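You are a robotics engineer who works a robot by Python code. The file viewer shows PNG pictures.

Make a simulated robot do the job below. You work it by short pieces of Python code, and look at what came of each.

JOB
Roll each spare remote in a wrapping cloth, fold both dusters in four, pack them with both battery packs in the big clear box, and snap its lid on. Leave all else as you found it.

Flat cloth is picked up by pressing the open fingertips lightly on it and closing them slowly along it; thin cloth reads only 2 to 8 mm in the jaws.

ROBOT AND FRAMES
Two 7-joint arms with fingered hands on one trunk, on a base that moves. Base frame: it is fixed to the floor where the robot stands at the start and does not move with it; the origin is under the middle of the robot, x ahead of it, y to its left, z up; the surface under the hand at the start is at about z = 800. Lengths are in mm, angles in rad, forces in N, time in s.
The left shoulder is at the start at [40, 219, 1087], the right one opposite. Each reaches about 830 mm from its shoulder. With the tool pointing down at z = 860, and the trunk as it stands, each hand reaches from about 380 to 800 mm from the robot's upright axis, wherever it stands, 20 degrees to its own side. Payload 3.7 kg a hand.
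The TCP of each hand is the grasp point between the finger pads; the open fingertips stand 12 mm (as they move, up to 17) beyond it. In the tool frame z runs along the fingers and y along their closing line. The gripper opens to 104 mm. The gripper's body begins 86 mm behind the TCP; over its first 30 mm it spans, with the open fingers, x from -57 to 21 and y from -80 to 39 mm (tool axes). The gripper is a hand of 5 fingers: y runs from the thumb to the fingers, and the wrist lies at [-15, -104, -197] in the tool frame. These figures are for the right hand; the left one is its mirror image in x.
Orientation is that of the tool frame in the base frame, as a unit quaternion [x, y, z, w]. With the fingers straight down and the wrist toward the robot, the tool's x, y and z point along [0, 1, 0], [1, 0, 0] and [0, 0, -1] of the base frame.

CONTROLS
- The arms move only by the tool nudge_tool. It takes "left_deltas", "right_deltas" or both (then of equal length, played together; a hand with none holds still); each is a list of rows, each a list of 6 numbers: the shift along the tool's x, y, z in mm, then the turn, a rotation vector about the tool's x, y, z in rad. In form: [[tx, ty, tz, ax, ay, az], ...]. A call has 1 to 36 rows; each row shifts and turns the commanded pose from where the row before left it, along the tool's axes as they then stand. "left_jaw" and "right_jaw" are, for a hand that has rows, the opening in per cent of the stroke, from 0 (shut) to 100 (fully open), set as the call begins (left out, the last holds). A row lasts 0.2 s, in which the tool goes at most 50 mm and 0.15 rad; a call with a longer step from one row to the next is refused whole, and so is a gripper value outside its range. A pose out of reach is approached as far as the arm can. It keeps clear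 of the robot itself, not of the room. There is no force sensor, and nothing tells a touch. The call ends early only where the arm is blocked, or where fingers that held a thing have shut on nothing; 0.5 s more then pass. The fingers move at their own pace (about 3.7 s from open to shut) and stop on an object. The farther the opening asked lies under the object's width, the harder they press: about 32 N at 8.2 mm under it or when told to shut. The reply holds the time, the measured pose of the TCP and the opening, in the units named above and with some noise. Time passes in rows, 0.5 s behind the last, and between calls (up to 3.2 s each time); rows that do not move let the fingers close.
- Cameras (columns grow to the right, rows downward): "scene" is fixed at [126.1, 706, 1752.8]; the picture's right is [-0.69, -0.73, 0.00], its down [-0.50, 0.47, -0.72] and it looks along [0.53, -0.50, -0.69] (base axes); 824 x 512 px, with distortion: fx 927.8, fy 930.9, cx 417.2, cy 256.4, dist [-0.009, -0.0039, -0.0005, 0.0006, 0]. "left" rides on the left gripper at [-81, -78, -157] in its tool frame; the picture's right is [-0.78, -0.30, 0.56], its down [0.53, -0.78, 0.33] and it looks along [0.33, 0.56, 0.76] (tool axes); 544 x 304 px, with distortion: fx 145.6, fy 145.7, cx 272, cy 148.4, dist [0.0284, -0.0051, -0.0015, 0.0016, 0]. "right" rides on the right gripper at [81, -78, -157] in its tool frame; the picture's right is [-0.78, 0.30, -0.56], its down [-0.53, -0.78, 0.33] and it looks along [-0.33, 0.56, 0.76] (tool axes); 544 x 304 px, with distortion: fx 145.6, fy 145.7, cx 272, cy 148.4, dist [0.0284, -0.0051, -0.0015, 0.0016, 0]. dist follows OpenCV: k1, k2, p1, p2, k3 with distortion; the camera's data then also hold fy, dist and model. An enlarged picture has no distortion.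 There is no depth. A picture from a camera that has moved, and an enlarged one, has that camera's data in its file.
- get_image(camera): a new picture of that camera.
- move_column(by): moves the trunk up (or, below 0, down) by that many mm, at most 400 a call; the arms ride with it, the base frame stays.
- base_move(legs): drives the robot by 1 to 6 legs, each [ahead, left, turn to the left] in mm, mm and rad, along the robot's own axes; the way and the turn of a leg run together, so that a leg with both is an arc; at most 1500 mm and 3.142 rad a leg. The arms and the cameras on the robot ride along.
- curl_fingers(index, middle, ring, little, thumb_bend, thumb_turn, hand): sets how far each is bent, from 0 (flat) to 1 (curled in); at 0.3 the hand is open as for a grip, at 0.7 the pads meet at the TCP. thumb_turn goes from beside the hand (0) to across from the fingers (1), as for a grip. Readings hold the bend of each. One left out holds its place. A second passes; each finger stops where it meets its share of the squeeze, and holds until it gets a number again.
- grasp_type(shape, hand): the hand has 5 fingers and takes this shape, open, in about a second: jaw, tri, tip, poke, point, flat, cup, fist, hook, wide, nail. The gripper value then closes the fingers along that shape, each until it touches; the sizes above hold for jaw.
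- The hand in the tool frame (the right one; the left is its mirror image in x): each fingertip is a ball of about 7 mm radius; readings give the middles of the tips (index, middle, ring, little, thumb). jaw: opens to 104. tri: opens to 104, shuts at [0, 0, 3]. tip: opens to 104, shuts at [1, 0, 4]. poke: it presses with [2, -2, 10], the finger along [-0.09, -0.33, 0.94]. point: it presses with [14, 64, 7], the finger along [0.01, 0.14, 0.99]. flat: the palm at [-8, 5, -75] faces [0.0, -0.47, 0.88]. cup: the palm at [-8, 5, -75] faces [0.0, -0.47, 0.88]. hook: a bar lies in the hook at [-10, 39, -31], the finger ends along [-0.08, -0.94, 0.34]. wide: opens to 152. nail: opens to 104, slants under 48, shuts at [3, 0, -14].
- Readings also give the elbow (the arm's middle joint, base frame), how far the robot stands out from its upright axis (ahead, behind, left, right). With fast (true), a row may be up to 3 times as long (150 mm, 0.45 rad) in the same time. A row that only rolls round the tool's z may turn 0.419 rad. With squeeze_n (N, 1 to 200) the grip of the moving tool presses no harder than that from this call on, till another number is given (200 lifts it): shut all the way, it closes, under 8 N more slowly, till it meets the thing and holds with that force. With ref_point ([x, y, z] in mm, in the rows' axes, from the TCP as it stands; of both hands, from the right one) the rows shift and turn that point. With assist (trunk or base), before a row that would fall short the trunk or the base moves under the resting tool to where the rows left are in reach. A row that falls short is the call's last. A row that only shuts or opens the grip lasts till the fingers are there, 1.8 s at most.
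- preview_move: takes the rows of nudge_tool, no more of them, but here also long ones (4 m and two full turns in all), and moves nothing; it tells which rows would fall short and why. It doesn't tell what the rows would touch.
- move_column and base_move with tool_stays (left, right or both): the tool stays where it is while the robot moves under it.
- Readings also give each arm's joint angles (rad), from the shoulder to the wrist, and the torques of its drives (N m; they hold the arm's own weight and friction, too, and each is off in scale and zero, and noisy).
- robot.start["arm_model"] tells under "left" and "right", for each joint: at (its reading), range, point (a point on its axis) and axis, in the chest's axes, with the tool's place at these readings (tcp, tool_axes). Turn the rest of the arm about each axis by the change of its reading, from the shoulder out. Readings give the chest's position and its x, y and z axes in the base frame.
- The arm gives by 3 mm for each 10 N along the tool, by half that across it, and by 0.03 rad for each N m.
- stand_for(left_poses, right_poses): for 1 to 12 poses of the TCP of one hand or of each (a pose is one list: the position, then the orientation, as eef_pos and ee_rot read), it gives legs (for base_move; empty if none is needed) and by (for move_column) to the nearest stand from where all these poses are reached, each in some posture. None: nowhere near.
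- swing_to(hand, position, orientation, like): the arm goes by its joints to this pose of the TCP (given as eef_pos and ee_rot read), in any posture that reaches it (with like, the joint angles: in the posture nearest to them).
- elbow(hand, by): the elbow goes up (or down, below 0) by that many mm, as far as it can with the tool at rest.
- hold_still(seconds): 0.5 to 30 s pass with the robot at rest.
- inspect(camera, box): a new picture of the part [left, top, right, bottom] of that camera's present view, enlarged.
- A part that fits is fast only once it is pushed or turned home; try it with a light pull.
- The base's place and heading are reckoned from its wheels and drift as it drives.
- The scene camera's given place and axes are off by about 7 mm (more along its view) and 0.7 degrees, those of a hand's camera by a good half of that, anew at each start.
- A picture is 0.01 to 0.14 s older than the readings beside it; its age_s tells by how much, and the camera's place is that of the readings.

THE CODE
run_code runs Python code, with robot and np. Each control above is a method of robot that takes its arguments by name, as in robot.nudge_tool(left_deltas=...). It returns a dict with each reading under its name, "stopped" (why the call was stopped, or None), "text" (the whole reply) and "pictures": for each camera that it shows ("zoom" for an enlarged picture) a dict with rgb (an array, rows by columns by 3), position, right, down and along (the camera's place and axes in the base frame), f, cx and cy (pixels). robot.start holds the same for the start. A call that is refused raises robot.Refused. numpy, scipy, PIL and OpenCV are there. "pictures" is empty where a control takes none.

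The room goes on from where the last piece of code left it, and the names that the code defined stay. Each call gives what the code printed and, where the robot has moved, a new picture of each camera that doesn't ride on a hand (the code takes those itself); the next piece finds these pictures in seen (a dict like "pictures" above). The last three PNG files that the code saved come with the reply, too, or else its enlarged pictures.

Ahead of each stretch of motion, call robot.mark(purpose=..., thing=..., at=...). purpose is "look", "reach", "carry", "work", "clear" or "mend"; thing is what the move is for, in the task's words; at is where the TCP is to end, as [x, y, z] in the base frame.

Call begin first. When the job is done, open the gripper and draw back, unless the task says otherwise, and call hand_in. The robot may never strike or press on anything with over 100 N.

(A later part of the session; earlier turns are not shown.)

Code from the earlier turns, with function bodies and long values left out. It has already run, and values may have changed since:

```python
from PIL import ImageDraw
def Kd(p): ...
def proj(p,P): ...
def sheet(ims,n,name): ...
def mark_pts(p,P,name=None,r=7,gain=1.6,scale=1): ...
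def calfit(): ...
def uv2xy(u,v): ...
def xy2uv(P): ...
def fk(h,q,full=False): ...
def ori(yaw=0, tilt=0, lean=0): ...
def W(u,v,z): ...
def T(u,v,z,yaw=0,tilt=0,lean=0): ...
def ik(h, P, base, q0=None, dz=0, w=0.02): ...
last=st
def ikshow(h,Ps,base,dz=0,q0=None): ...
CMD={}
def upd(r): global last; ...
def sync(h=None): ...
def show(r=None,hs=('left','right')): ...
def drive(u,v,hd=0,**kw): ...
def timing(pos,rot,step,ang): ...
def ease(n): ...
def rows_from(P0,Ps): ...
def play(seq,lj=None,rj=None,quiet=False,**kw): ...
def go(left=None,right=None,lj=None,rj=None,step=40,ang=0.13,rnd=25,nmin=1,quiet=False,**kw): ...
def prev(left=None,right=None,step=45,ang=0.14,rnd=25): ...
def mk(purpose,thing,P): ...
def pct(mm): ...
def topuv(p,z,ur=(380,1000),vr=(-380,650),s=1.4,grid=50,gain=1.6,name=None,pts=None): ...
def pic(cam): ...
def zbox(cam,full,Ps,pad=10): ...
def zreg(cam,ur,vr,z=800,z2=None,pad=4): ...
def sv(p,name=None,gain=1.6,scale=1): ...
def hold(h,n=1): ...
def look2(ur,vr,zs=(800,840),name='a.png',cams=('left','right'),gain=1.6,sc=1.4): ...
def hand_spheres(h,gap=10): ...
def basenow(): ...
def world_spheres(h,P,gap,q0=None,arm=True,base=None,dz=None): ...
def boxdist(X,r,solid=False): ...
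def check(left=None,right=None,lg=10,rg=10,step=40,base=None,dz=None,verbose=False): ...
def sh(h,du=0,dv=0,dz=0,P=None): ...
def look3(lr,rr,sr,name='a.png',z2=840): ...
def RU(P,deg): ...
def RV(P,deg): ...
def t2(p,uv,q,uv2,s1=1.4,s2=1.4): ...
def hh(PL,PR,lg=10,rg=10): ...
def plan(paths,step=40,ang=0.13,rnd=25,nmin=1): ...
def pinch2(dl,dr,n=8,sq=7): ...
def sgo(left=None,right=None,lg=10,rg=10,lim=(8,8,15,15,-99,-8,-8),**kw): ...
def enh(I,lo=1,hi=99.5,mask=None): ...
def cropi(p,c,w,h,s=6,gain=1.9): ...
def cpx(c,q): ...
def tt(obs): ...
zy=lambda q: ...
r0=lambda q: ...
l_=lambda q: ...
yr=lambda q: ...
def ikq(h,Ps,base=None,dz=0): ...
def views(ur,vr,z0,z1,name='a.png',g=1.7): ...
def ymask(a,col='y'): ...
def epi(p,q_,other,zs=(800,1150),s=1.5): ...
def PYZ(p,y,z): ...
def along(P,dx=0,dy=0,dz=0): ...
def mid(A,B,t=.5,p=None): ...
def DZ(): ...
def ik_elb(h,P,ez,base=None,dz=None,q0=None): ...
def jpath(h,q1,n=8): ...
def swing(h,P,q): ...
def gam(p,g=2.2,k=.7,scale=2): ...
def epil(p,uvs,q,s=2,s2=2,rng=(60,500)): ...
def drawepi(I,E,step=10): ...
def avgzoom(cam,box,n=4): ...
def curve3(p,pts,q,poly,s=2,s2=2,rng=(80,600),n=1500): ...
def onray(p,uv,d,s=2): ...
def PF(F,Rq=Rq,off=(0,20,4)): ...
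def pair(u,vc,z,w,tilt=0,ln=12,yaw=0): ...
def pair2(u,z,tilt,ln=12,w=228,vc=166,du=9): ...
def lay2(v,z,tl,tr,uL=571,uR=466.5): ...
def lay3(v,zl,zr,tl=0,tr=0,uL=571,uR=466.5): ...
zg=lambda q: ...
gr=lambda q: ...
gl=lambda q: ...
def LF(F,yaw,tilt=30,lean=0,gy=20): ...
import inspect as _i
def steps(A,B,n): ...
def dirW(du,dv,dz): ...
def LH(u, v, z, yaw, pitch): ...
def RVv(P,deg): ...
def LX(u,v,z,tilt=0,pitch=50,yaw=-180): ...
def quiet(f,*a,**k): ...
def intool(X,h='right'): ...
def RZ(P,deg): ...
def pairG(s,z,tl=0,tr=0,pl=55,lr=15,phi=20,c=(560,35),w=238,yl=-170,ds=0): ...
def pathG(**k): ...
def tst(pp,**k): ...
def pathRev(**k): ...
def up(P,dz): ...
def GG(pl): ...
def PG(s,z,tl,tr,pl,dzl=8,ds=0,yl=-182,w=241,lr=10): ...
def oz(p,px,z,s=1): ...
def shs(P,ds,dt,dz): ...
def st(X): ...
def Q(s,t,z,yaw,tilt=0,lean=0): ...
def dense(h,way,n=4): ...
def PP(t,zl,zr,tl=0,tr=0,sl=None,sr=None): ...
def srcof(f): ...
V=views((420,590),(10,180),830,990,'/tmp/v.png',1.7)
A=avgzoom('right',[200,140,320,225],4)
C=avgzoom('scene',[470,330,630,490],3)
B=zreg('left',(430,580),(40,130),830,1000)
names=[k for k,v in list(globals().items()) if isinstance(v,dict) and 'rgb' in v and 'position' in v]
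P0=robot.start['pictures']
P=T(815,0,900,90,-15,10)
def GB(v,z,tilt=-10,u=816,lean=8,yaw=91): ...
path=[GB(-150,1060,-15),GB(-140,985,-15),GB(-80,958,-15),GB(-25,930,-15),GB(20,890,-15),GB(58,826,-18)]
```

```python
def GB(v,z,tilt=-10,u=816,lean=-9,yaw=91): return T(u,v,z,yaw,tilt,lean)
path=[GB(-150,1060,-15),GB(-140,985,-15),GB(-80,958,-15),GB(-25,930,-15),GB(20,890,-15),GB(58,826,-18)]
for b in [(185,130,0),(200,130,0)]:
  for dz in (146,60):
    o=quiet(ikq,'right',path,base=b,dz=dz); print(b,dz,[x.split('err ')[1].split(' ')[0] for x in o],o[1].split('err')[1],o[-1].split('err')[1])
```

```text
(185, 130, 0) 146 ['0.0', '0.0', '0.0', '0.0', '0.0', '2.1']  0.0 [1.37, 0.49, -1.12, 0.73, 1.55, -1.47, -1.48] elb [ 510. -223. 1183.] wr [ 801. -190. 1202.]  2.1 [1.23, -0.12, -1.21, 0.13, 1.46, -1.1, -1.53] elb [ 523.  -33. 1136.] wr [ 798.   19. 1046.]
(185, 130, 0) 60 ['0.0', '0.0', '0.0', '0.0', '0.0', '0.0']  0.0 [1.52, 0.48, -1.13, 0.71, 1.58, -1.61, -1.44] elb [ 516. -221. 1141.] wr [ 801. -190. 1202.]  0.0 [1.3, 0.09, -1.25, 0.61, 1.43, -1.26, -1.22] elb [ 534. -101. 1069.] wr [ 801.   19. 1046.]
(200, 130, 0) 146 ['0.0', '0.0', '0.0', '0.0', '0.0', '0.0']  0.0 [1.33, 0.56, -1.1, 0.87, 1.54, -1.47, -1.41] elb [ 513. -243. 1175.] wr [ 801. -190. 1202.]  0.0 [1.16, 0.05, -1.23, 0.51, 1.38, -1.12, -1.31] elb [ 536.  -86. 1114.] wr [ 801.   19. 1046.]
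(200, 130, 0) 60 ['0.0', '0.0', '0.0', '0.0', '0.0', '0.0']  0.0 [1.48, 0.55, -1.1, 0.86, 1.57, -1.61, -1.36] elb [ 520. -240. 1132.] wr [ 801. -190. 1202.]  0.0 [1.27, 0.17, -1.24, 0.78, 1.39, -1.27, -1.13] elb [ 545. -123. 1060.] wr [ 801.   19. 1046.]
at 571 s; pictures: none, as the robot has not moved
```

```python
mk('carry','green duster',W(635,95,985))
r=drive(197,130,0)
show(); print(r['text'][-400:])
C=zreg('scene',(710,970),(-130,230),800,884)
sheet([topuv(C,884,(690,990),(-150,250),2.0),topuv(C,802,(690,990),(-150,250),2.0)],2,'/tmp/a.png')
```

```text
base [198.8 132.9] 0.49 None
t 573.4 stopped None
  left [ 583.7  398.5 1007.7] err [0. 0. 0.] [0. 0. 0.] gap 27.0 elb [ 269.  669. 1214.] q [0.57, 1.51, -0.78, 2.5, 0.69, -0.96, 1.04]
  right [636.4  94.6 985.5] err [0. 0. 0.] [0. 0. 0.] gap 0.0 elb [ 507. -213. 1117.] q [1.12, 0.47, -1.07, 1.56, 1.71, -1.5, -1.02]
69, -1.066, 1.559, 1.714, -1.499, -1.019]
right_joint torques: [15.03, 0.18, 5.62, 2.9, 0.68, 0.39, 0.03]
right_elbow: [535.9, -122.0, 1116.9]
trunk travel left (down, up): [-472.0, 0.0]
robot x, y, heading: [172.7, 165.4, 0.183]
stands out: [550.0, 290.0, 600.0, 420.0]
chest position: [177.0, 168.2, 1234.1]
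chest axes: [[0.9845, 0.1756, -0.0027], [-0.1756, 0.9845, -0.0011], [0.0024, 0.0016, 1.0]]
at 575 s; pictures: scene, a.png
```

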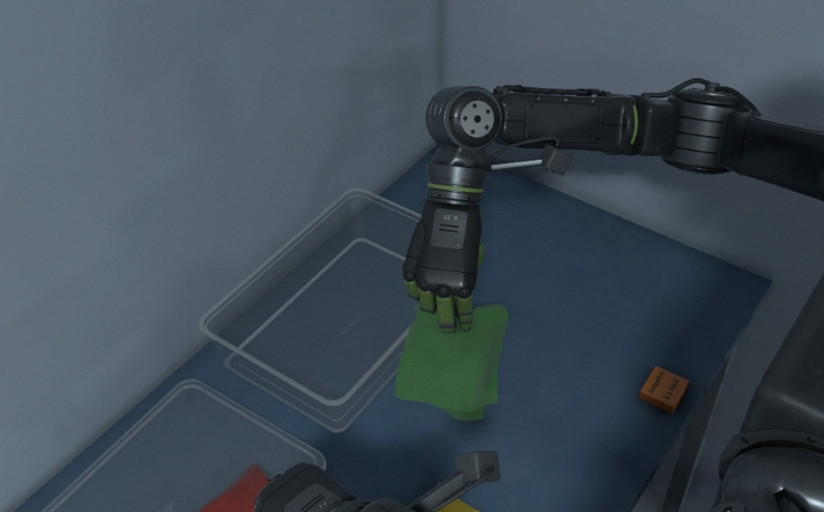

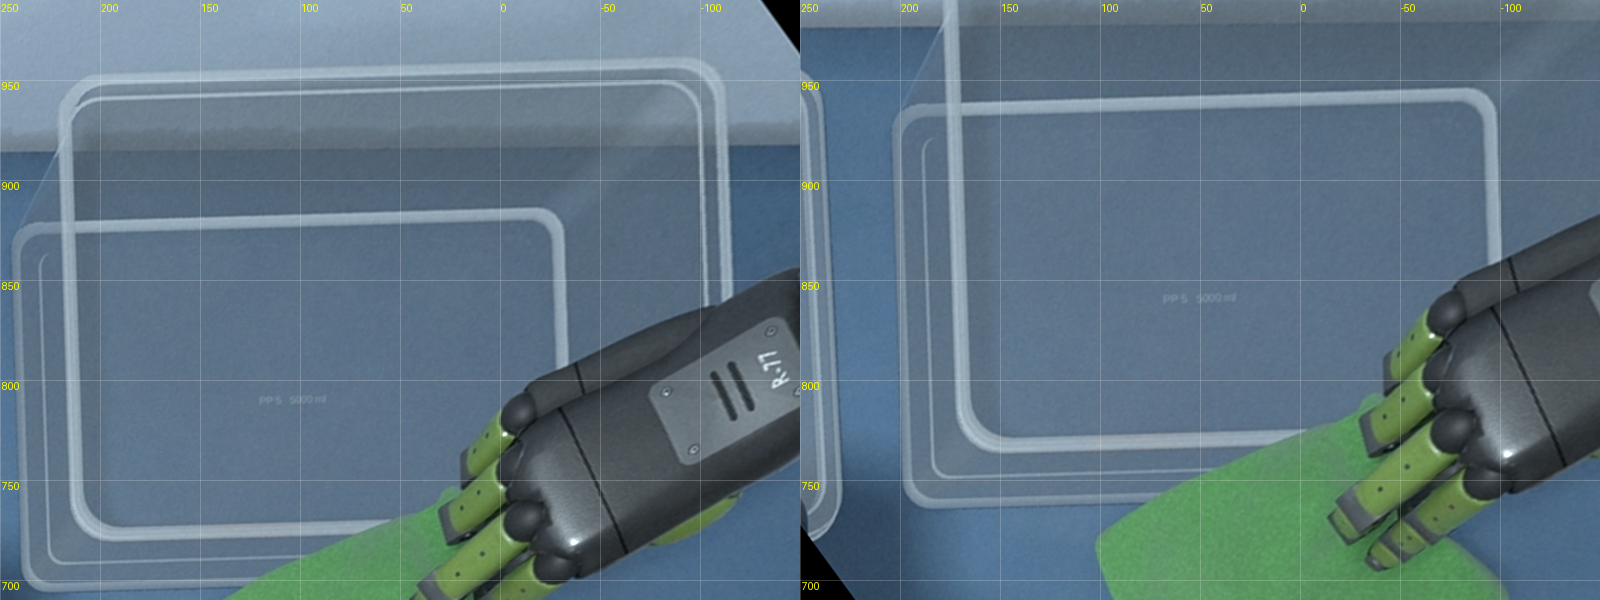

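```python
def GB(v,z,tilt=-10,u=824,lean=-8,yaw=91): return T(u,v,z,yaw,tilt,lean)
way=[T(690,30,1055,105,-5,-3),GB(-155,1055,-14),GB(-155,992,-14),GB(-85,962,-14),GB(-25,932,-15),GB(22,892,-16)]
mk('carry','green duster',GB(58,826))
sgo(right=way,lim=(12,8,22,15,0,-8,-8),step=32,rnd=30)
V=views((740,930),(-130,100),800,900,'/tmp/v.png',1.7)
```

```text
min: hands 247 box 70 wallR 65 wallB 99 table 125 ikL -0 ikR -0 rows [0, 12, 5, 11, 16, 0, 8] of 17
t 580.2 stopped None
  right [823.9  22.4 892.7] err [-0.1  0.4  0.7] [ 0.  -0.1 -0.2] gap 0.0 elb [ 538. -135. 1133.] q [1.22, 0.22, -1.14, 0.73, 1.39, -1.28, -1.26]
at 580 s; pictures: scene, v.png
```

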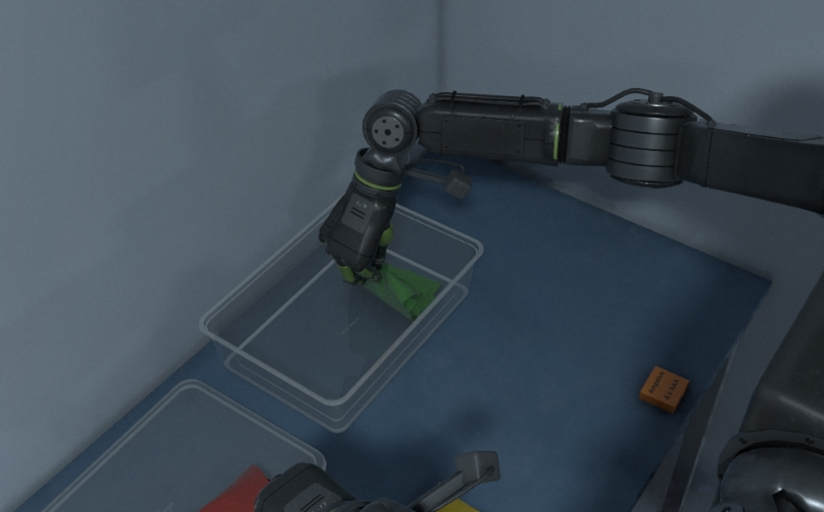

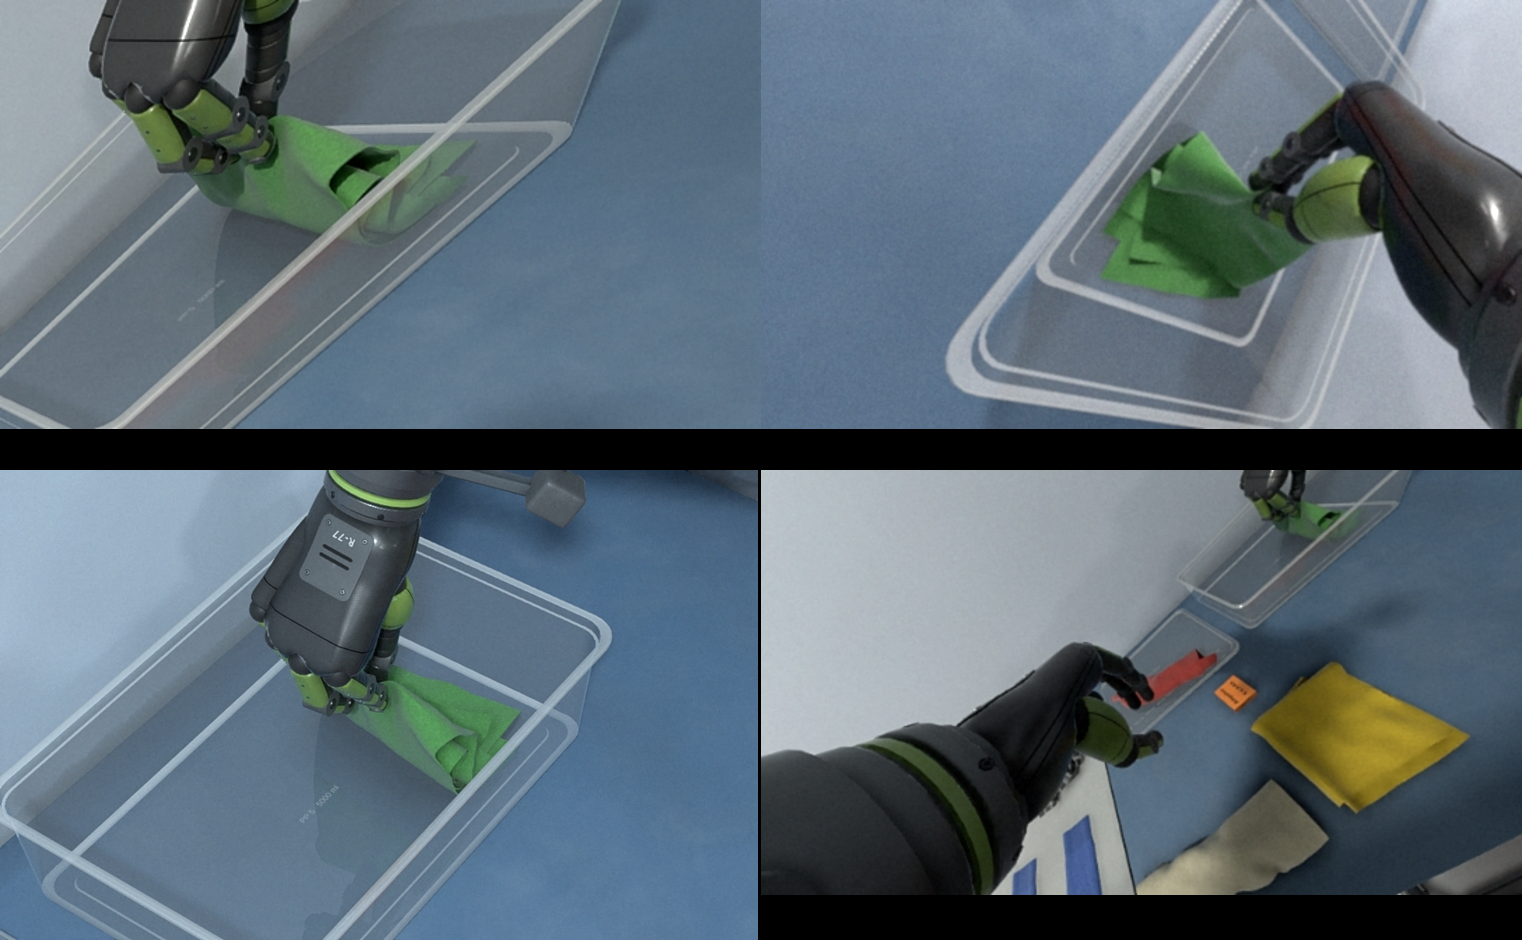

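```python
for nm,px in [('c1',(1100,277)),('c2',(1128,263)),('c3',(1103,235)),('far',(1240,297))]:
    print(nm,np.round(oz(V['r'],(px[0]-761,px[1]),805,1.4)))
way=[GB(50,858,-18),GB(66,826,-22,lean=-6)]
mk('carry','green duster',way[-1])
sgo(right=way,lim=(12,8,22,15,0,-8,-8),step=16,rnd=15)
V=views((740,930),(-110,100),800,850,'/tmp/v.png',1.7)
```

```text
c1 [790. -88. 805.]
c2 [802. -73. 805.]
c3 [773. -63. 805.]
far [913. -61. 805.]
min: hands 289 box 63 wallR 223 wallB 99 table 61 ikL -0 ikR -6 rows [1, 1, 0, 1, 1, 0, 1] of 2
t 582.1 stopped None
  right [823.6  61.8 834.8] err [-0.4 -4.2  8.8] [-1.2 -0.6  0.2] gap 0.0 elb [ 539.  -21. 1146.] q [1.24, -0.15, -1.08, 0.1, 1.28, -1.15, -1.49]
at 582 s; pictures: scene, v.png
```

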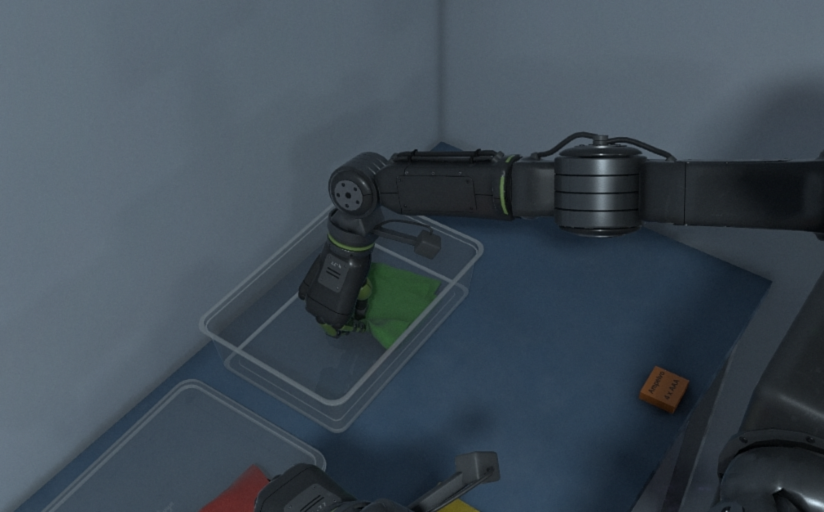

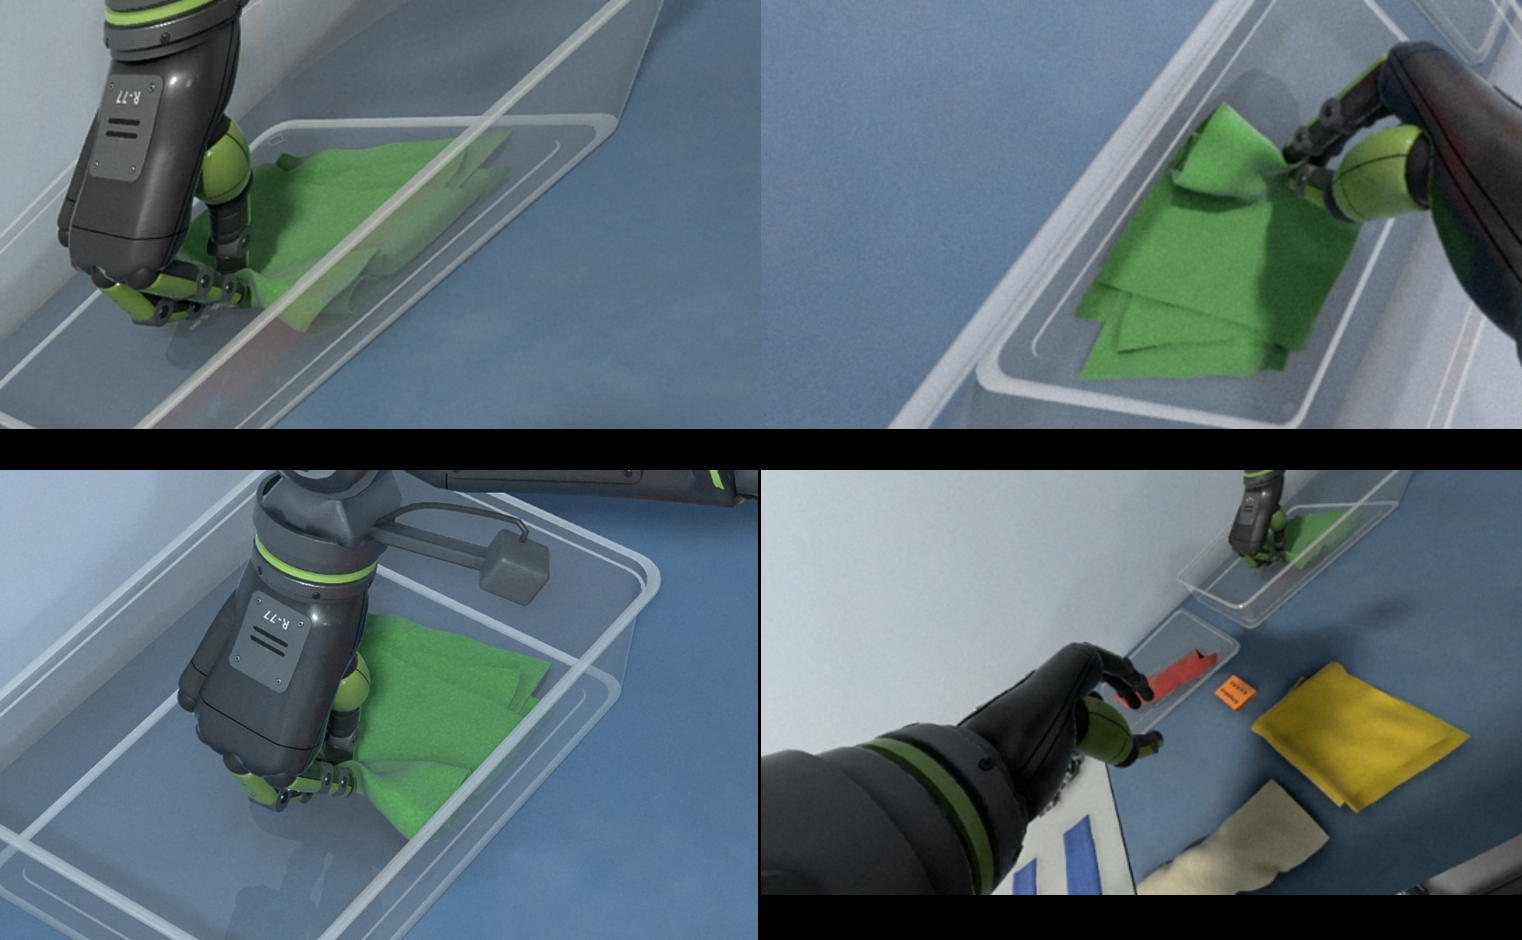

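```python
sync('right')
A=zreg('right',(750,930),(-100,80),800,840)
B=zreg('left',(750,860),(-20,90),800,850)
C=zreg('scene',(750,930),(-100,80),800,840)
sheet([gam(A,1.8,0.7,1.4),topuv(A,807,(730,950),(-120,110),2.6),gam(B,1.8,0.7,1.4),topuv(C,807,(730,950),(-120,110),2.6)],2,'/tmp/a.png')
```

```text
at 582 s; pictures: a.png
```

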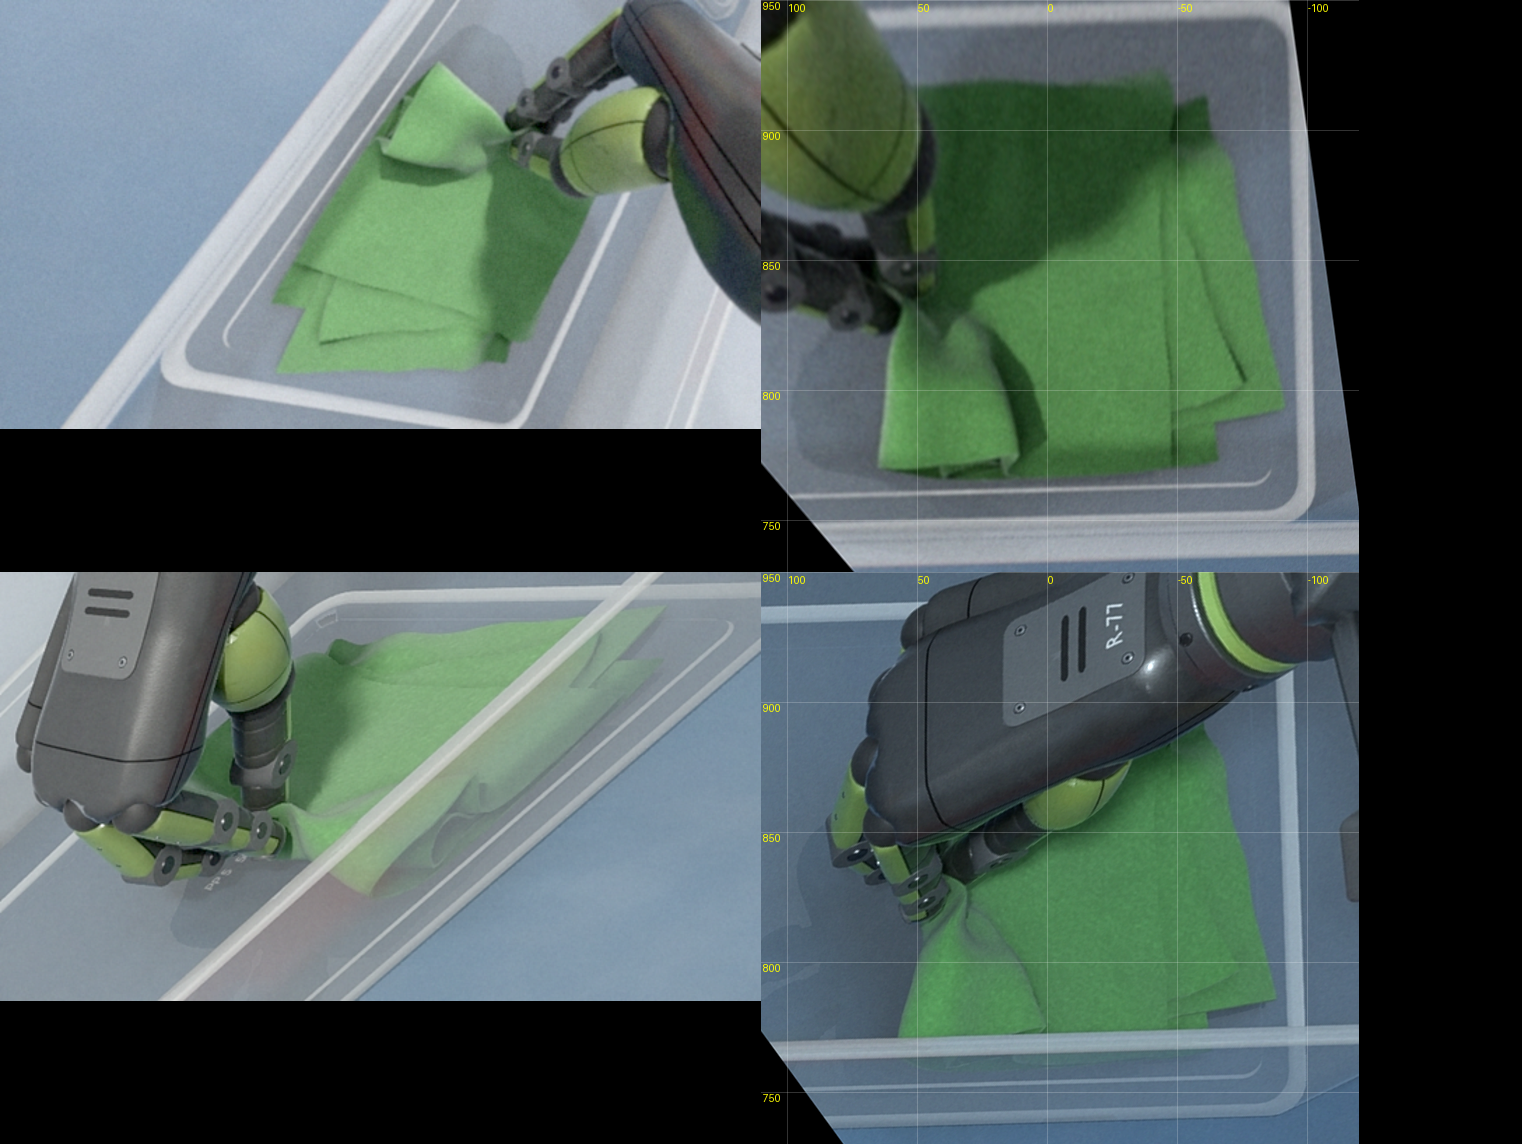

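```python
P0=CMD['right']
Pa=GB(68,828,-18,u=820,lean=-12)
mk('clear','green duster',GB(70,900))
play({'right':[mid(P0,Pa,0.5),Pa,Pa,Pa]},rj=pct(28))
way=[GB(84,850,-16,u=818,lean=-12),GB(78,915,-8,u=815,lean=-12)]
sgo(right=way,rg=28,lim=(12,8,22,15,0,-8,-8),step=20,rnd=12)
A=zreg('right',(750,930),(-100,90),800,840)
B=zreg('left',(750,930),(-100,90),800,850)
C=zreg('scene',(750,930),(-100,90),800,840)
sheet([gam(A,1.8,0.7,1.4),topuv(A,807,(730,950),(-120,110),2.6),gam(B,1.8,0.7,1.4),topuv(C,807,(730,950),(-120,110),2.6)],2,'/tmp/a.png')
```

```text
t 583.4 stopped None
  right [819.   67.2 828.8] err [-1.  -0.8  0.8] [0.1 0.1 0. ] gap 28.1 elb [ 533.  -99. 1109.] q [1.15, 0.1, -1.24, 0.65, 1.33, -1.09, -1.25]
min: hands 318 box 57 wallR 171 wallB 106 table 75 ikL -0 ikR -0 rows [1, 0, 3, 0, 0, 0, 1] of 4
t 585.3 stopped None
  right [814.3  78.1 915.7] err [-0.7  0.1  0.7] [ 0.2 -0.2 -0.1] gap 28.1 elb [ 533. -149. 1130.] q [1.2, 0.26, -1.16, 0.93, 1.45, -1.17, -1.14]
at 585 s; pictures: scene, a.png
```

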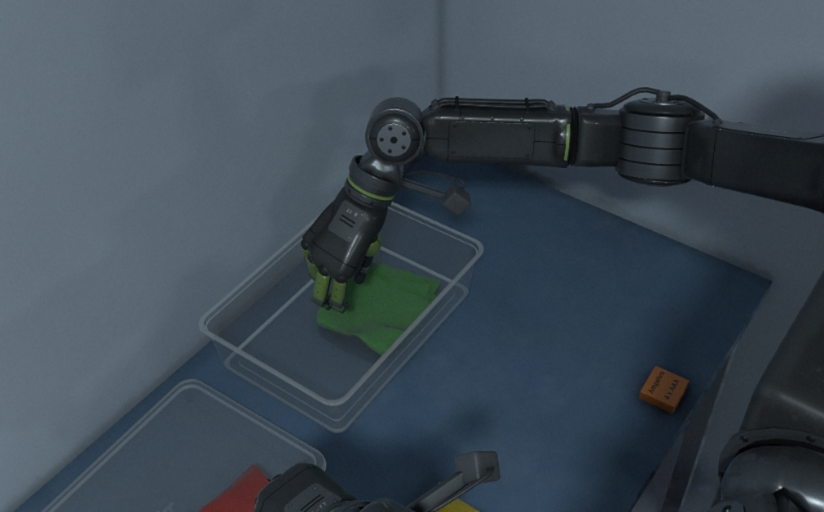

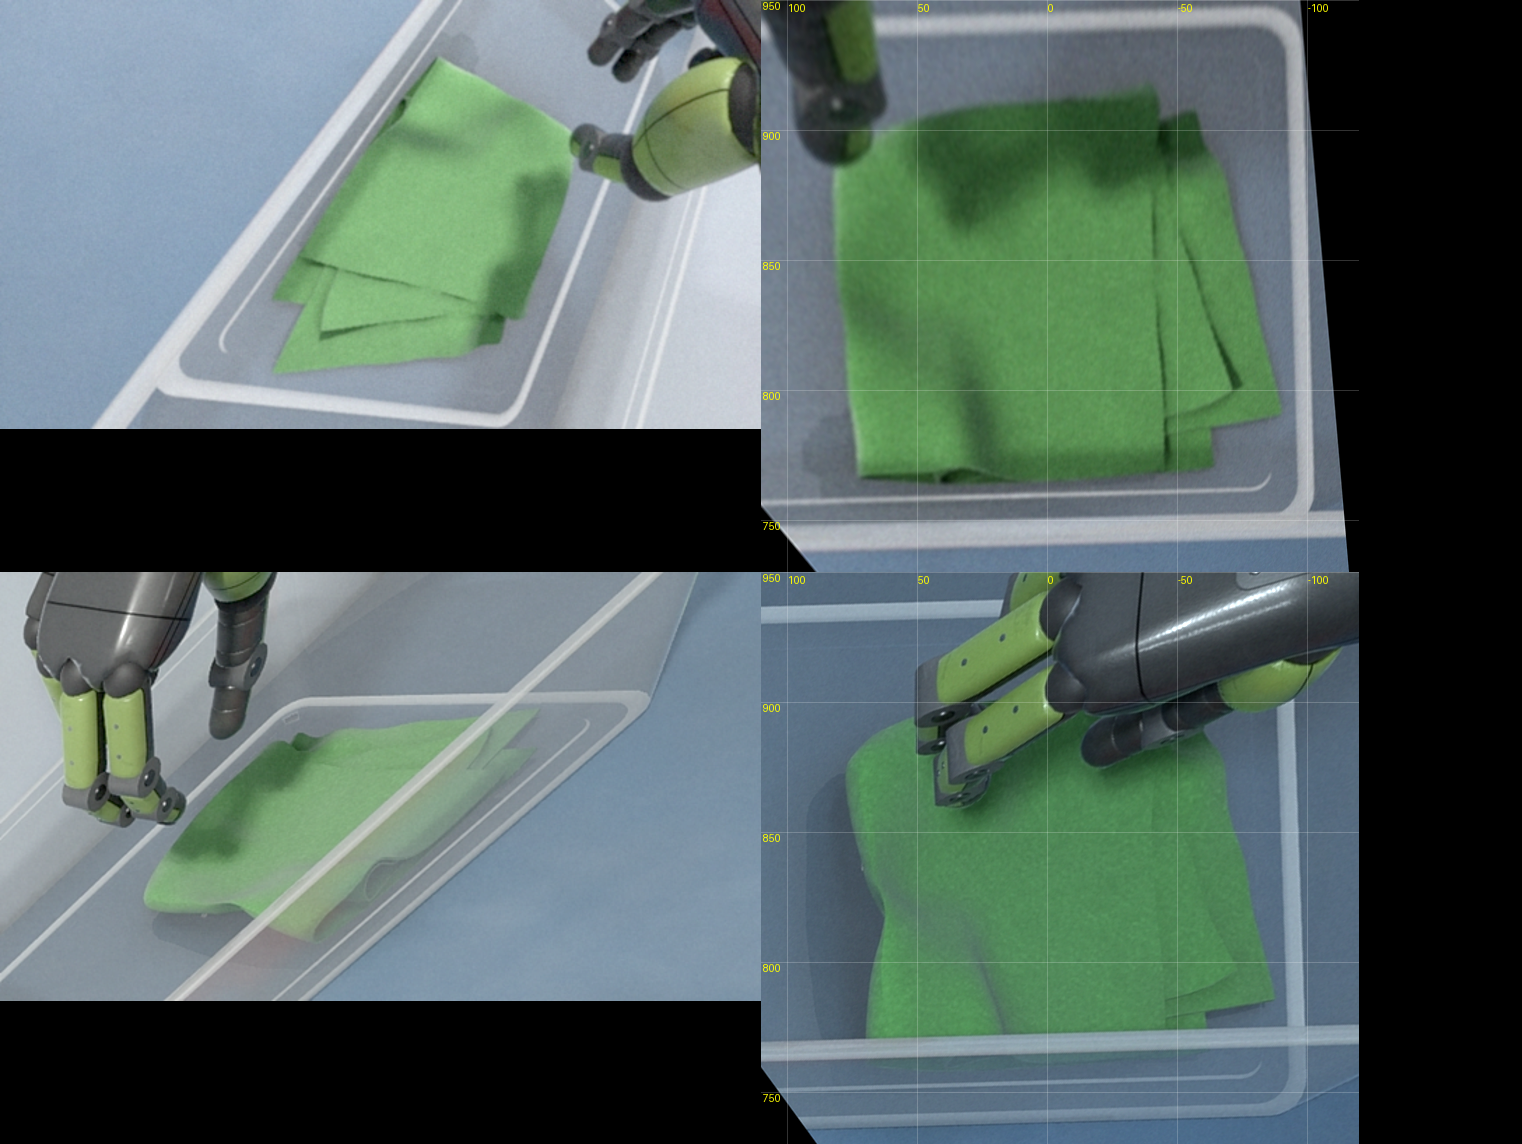

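```python
Pg=T(871,6,821,1,0,0)
way=[T(835,45,925,55,0,-6),T(868,8,880,3,0,0),up(Pg,14)]
print(quiet(check,right=way+[Pg],rg=36)[0])
print('\n'.join(quiet(ikq,'right',way+[Pg,T(770,-20,905,0,-10),T(872,-20,824,0,-8)],dz=DZ())))
```

```text
min: hands 316 box 23 wallR 124 wallB 52 table 48 ikL -0 ikR -0 rows [10, 14, 6, 14, 14, 0, 7] of 15
[835.  45. 925.] err 0.0 [1.13, 0.39, -1.09, 1.09, 1.23, -1.0, -0.45] elb [ 518. -187. 1115.] wr [ 770.  -37. 1123.]
[868.   8. 880.] err 0.0 [1.03, 0.3, -1.03, 1.02, 0.58, -1.04, 0.63] elb [ 512. -161. 1085.] wr [ 764.  -12. 1077.]
[871.   6. 835.] err 0.0 [0.99, 0.25, -1.05, 0.89, 0.54, -0.93, 0.66] elb [ 509. -144. 1073.] wr [ 767.  -11. 1032.]
[871.   6. 821.] err 0.0 [0.98, 0.23, -1.05, 0.84, 0.53, -0.89, 0.65] elb [ 508. -138. 1070.] wr [ 767.  -11. 1018.]
[770. -20. 905.] err 0.0 [0.97, 0.52, -1.01, 1.48, 0.7, -1.39, 0.78] elb [ 482. -227. 1083.] wr [ 701.  -35. 1117.]
[872. -20. 824.] err 0.0 [1.07, 0.18, -1.03, 0.63, 0.72, -0.95, 0.46] elb [ 523. -124. 1092.] wr [ 796.  -35. 1034.]
at 585 s; pictures: none, as the robot has not moved
```

```python
mk('mend','green duster',Pg)
sgo(right=way+[Pg],rg=36,rj=pct(34),lim=(12,8,22,15,0,-8,-8),step=24,ang=0.13,rnd=10)
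A=zreg('right',(800,930),(-80,90),800,840)
B=zreg('left',(800,930),(-60,90),800,850)
sheet([gam(A,1.8,0.7,1.4),gam(B,1.8,0.7,1.4)],2,'/tmp/a.png')
```

```text
min: hands 316 box 23 wallR 124 wallB 52 table 48 ikL -0 ikR -0 rows [10, 14, 6, 14, 14, 0, 7] of 15
t 589.0 stopped None
  right [869.8   6.3 821.2] err [-1.2  0.3  0.2] [ 0.2 -0.1 -0.1] gap 33.3 elb [ 511. -148. 1079.] q [1.02, 0.26, -1.17, 0.87, 0.61, -0.87, 0.71]
at 589 s; pictures: scene, a.png
```

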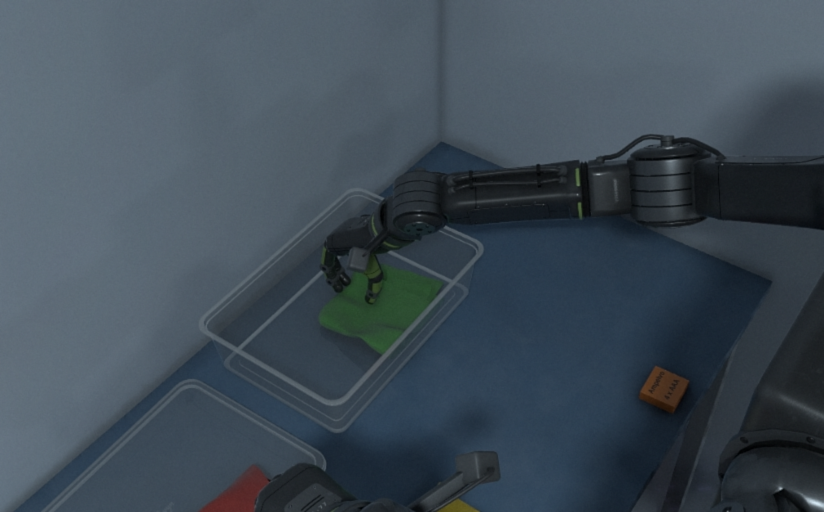

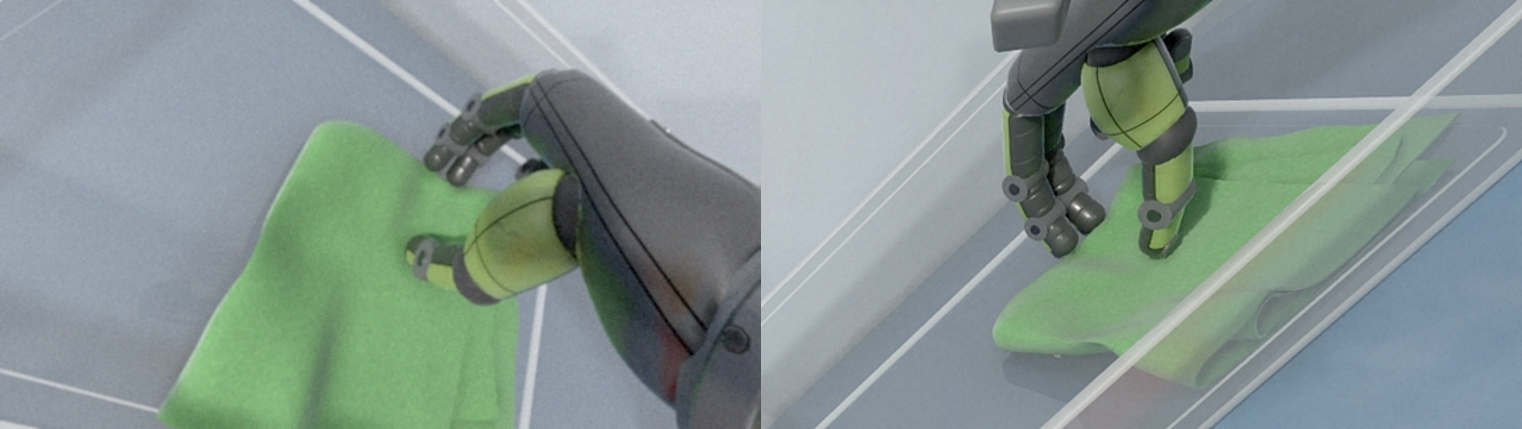

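```python
Pg2=T(869,6,815.5,1,-4,0)
sgo(right=[Pg2],rg=36,lim=(12,8,22,15,0,-8,-8),step=6)
pinch2(None,(0,0,0),n=6,sq=8)
A=zreg('right',(800,930),(-80,90),800,840)
B=zreg('left',(800,930),(-60,90),800,850)
sheet([gam(A,1.8,0.7,1.4),gam(B,1.8,0.7,1.4)],2,'/tmp/a.png')
```

```text
min: hands 334 box 22 wallR 186 wallB 51 table 45 ikL -0 ikR -0 rows [0, 0, 0, 0, 0, 0, 0] of 1
t 589.6 stopped None
  right [868.8   5.6 817.4] err [-0.2 -0.4  1.9] [-0.1 -0.3  0. ] gap 33.3 elb [ 516. -135. 1085.] q [1.05, 0.22, -1.16, 0.77, 0.68, -0.9, 0.63]
t 593.0 stopped None
  right [868.6   5.4 818.5] err [-0.4 -0.6  3. ] [-0.1 -0.3  0. ] gap 0.0 elb [ 516. -135. 1085.] q [1.05, 0.22, -1.16, 0.77, 0.68, -0.9, 0.63]
right sep [12.6 18.4] [[9.5, 1.5, 3.8], [-8.7, 7.3, 5.4], [-0.2, -11.1, 3.6]]
at 593 s; pictures: scene, a.png
```

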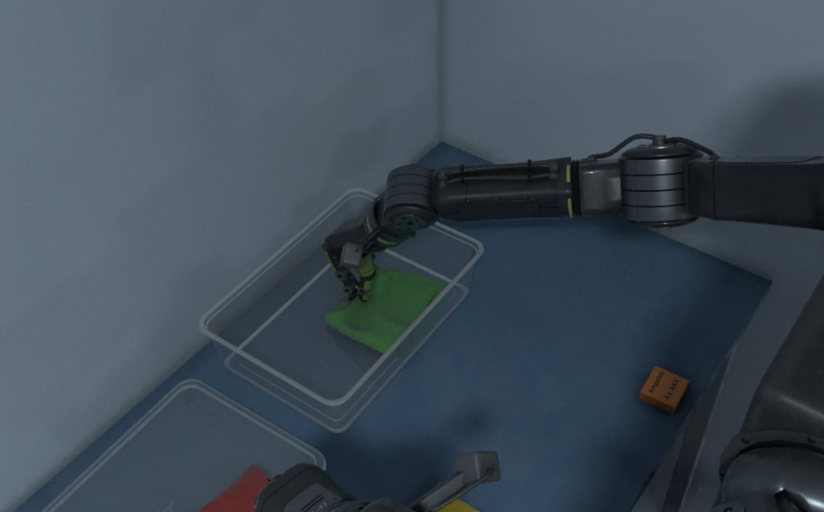

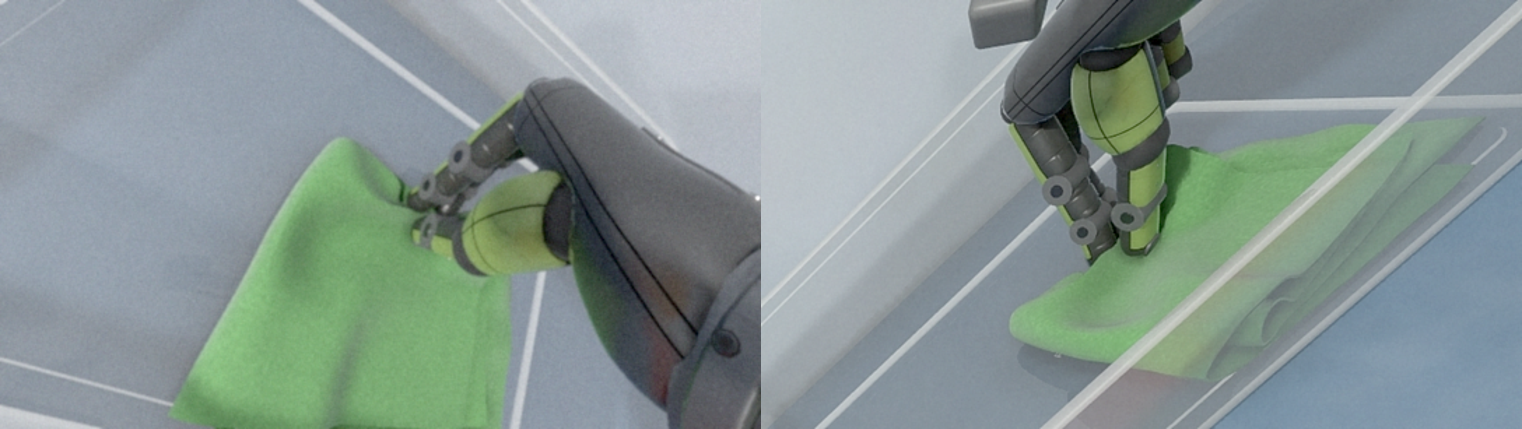

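```python
way=[T(864,4,845,1,-4),T(848,0,880,1,-4)]
mk('mend','green duster',T(800,-12,950))
sgo(right=way,lim=(12,8,22,15,0,-8,-8),step=18)
A=zreg('right',(760,930),(-80,90),800,880)
B=zreg('left',(760,930),(-80,90),800,880)
C=zreg('scene',(760,930),(-80,90),800,880)
sheet([gam(A,1.8,0.7,1.4),gam(B,1.8,0.7,1.4),gam(C,1.8,0.7,0.92)],2,'/tmp/a.png')
print(last['right_fingertips'])
```

```text
min: hands 322 box 45 wallR 137 wallB 65 table 78 ikL -0 ikR -0 rows [1, 0, 1, 0, 0, 0, 0] of 2
t 594.3 stopped None
  right [ 8.468e+02 -4.000e-01  8.800e+02] err [-1.2 -0.4  0. ] [ 0.  -0.3  0.1] gap 0.0 elb [ 512. -182. 1100.] q [1.08, 0.37, -1.16, 1.12, 0.69, -1.1, 0.73]
[[9.5, 1.5, 3.8], [-8.7, 7.3, 5.4], [-25.5, -3.8, -64.5], [-37.7, -6.7, -69.7], [-0.2, -11.1, 3.6]]
at 594 s; pictures: scene, a.png
```

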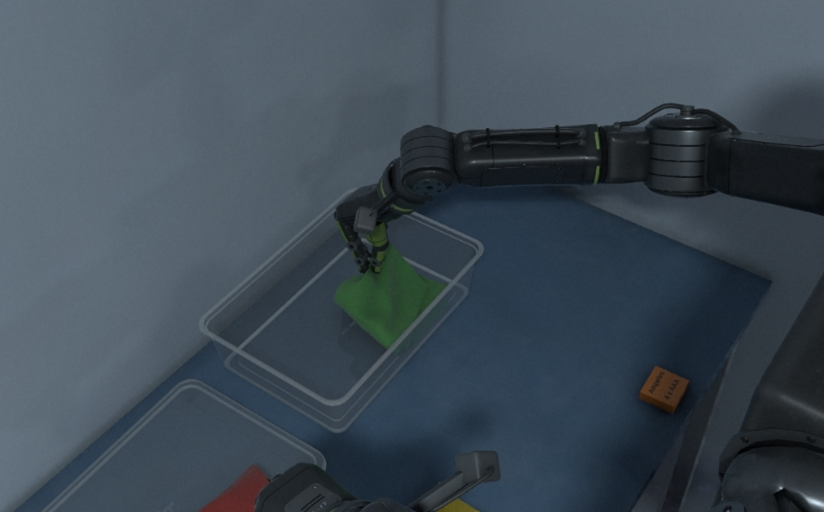

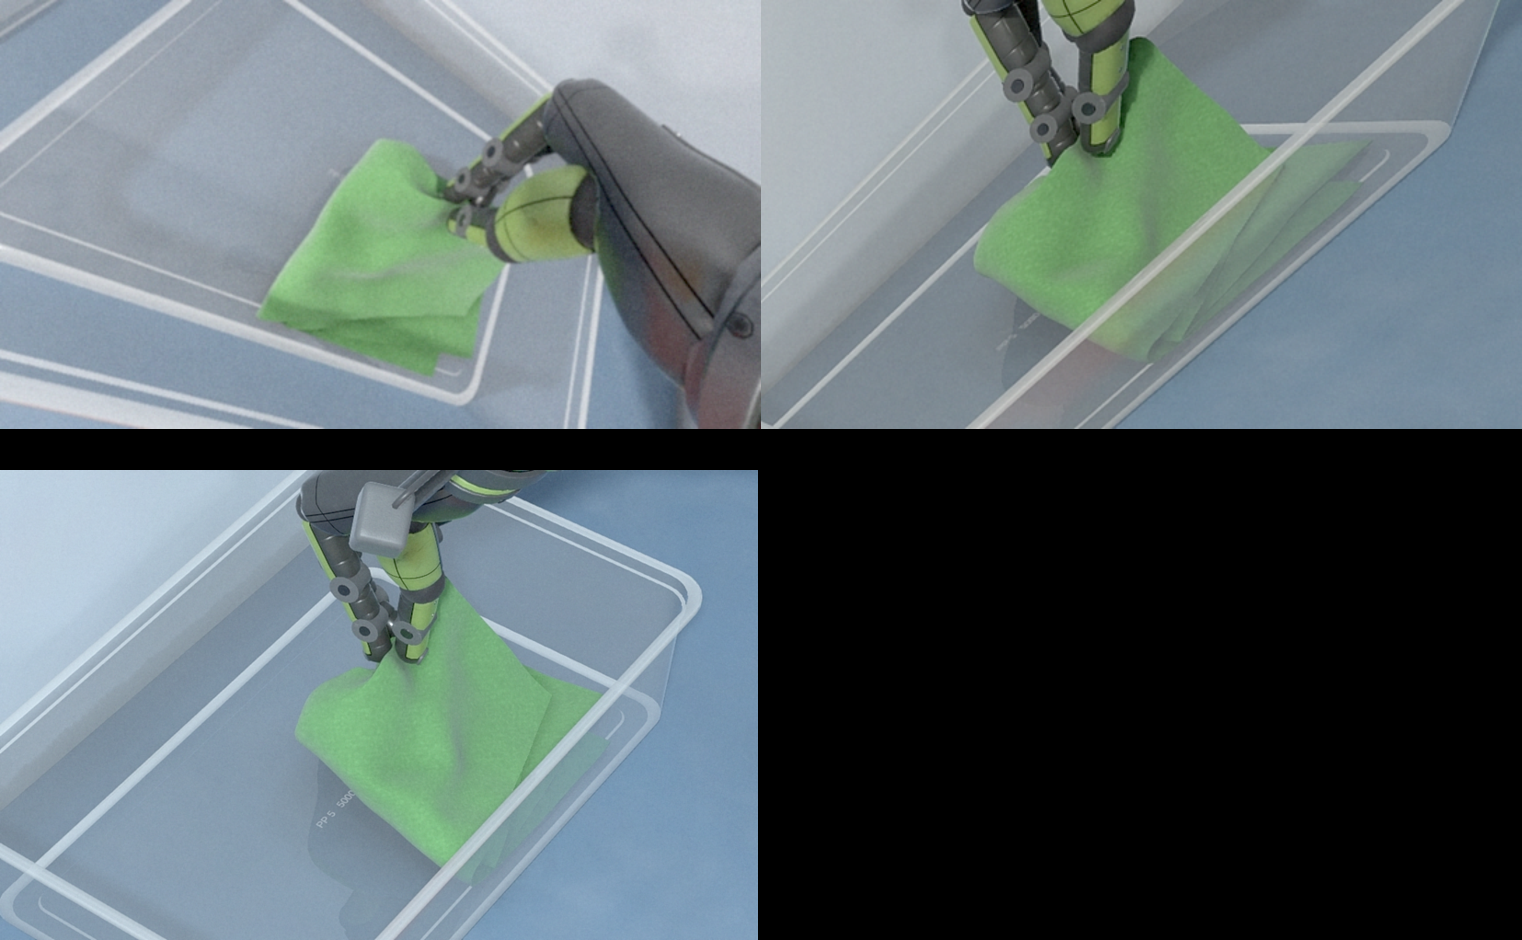

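```python
pts=[W(u,v,805) for u,v in [(885,60),(890,30),(895,0),(895,-30),(897,-58),(860,60),(860,0),(860,-58)]]
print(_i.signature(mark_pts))
def mp(p,pts,sc):
    im=gam(p,1.8,0.7,sc); d=ImageDraw.Draw(im)
    for x,y in proj(p,np.array(pts))*sc:
        if np.isfinite(x): d.ellipse([x-4,y-4,x+4,y+4],outline=(255,0,255))
    return im
sheet([mp(A,pts,1.4),mp(B,pts,1.4),mp(C,pts,0.92)],2,'/tmp/a.png')
```

```text
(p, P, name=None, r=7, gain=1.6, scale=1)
at 594 s; pictures: a.png
```

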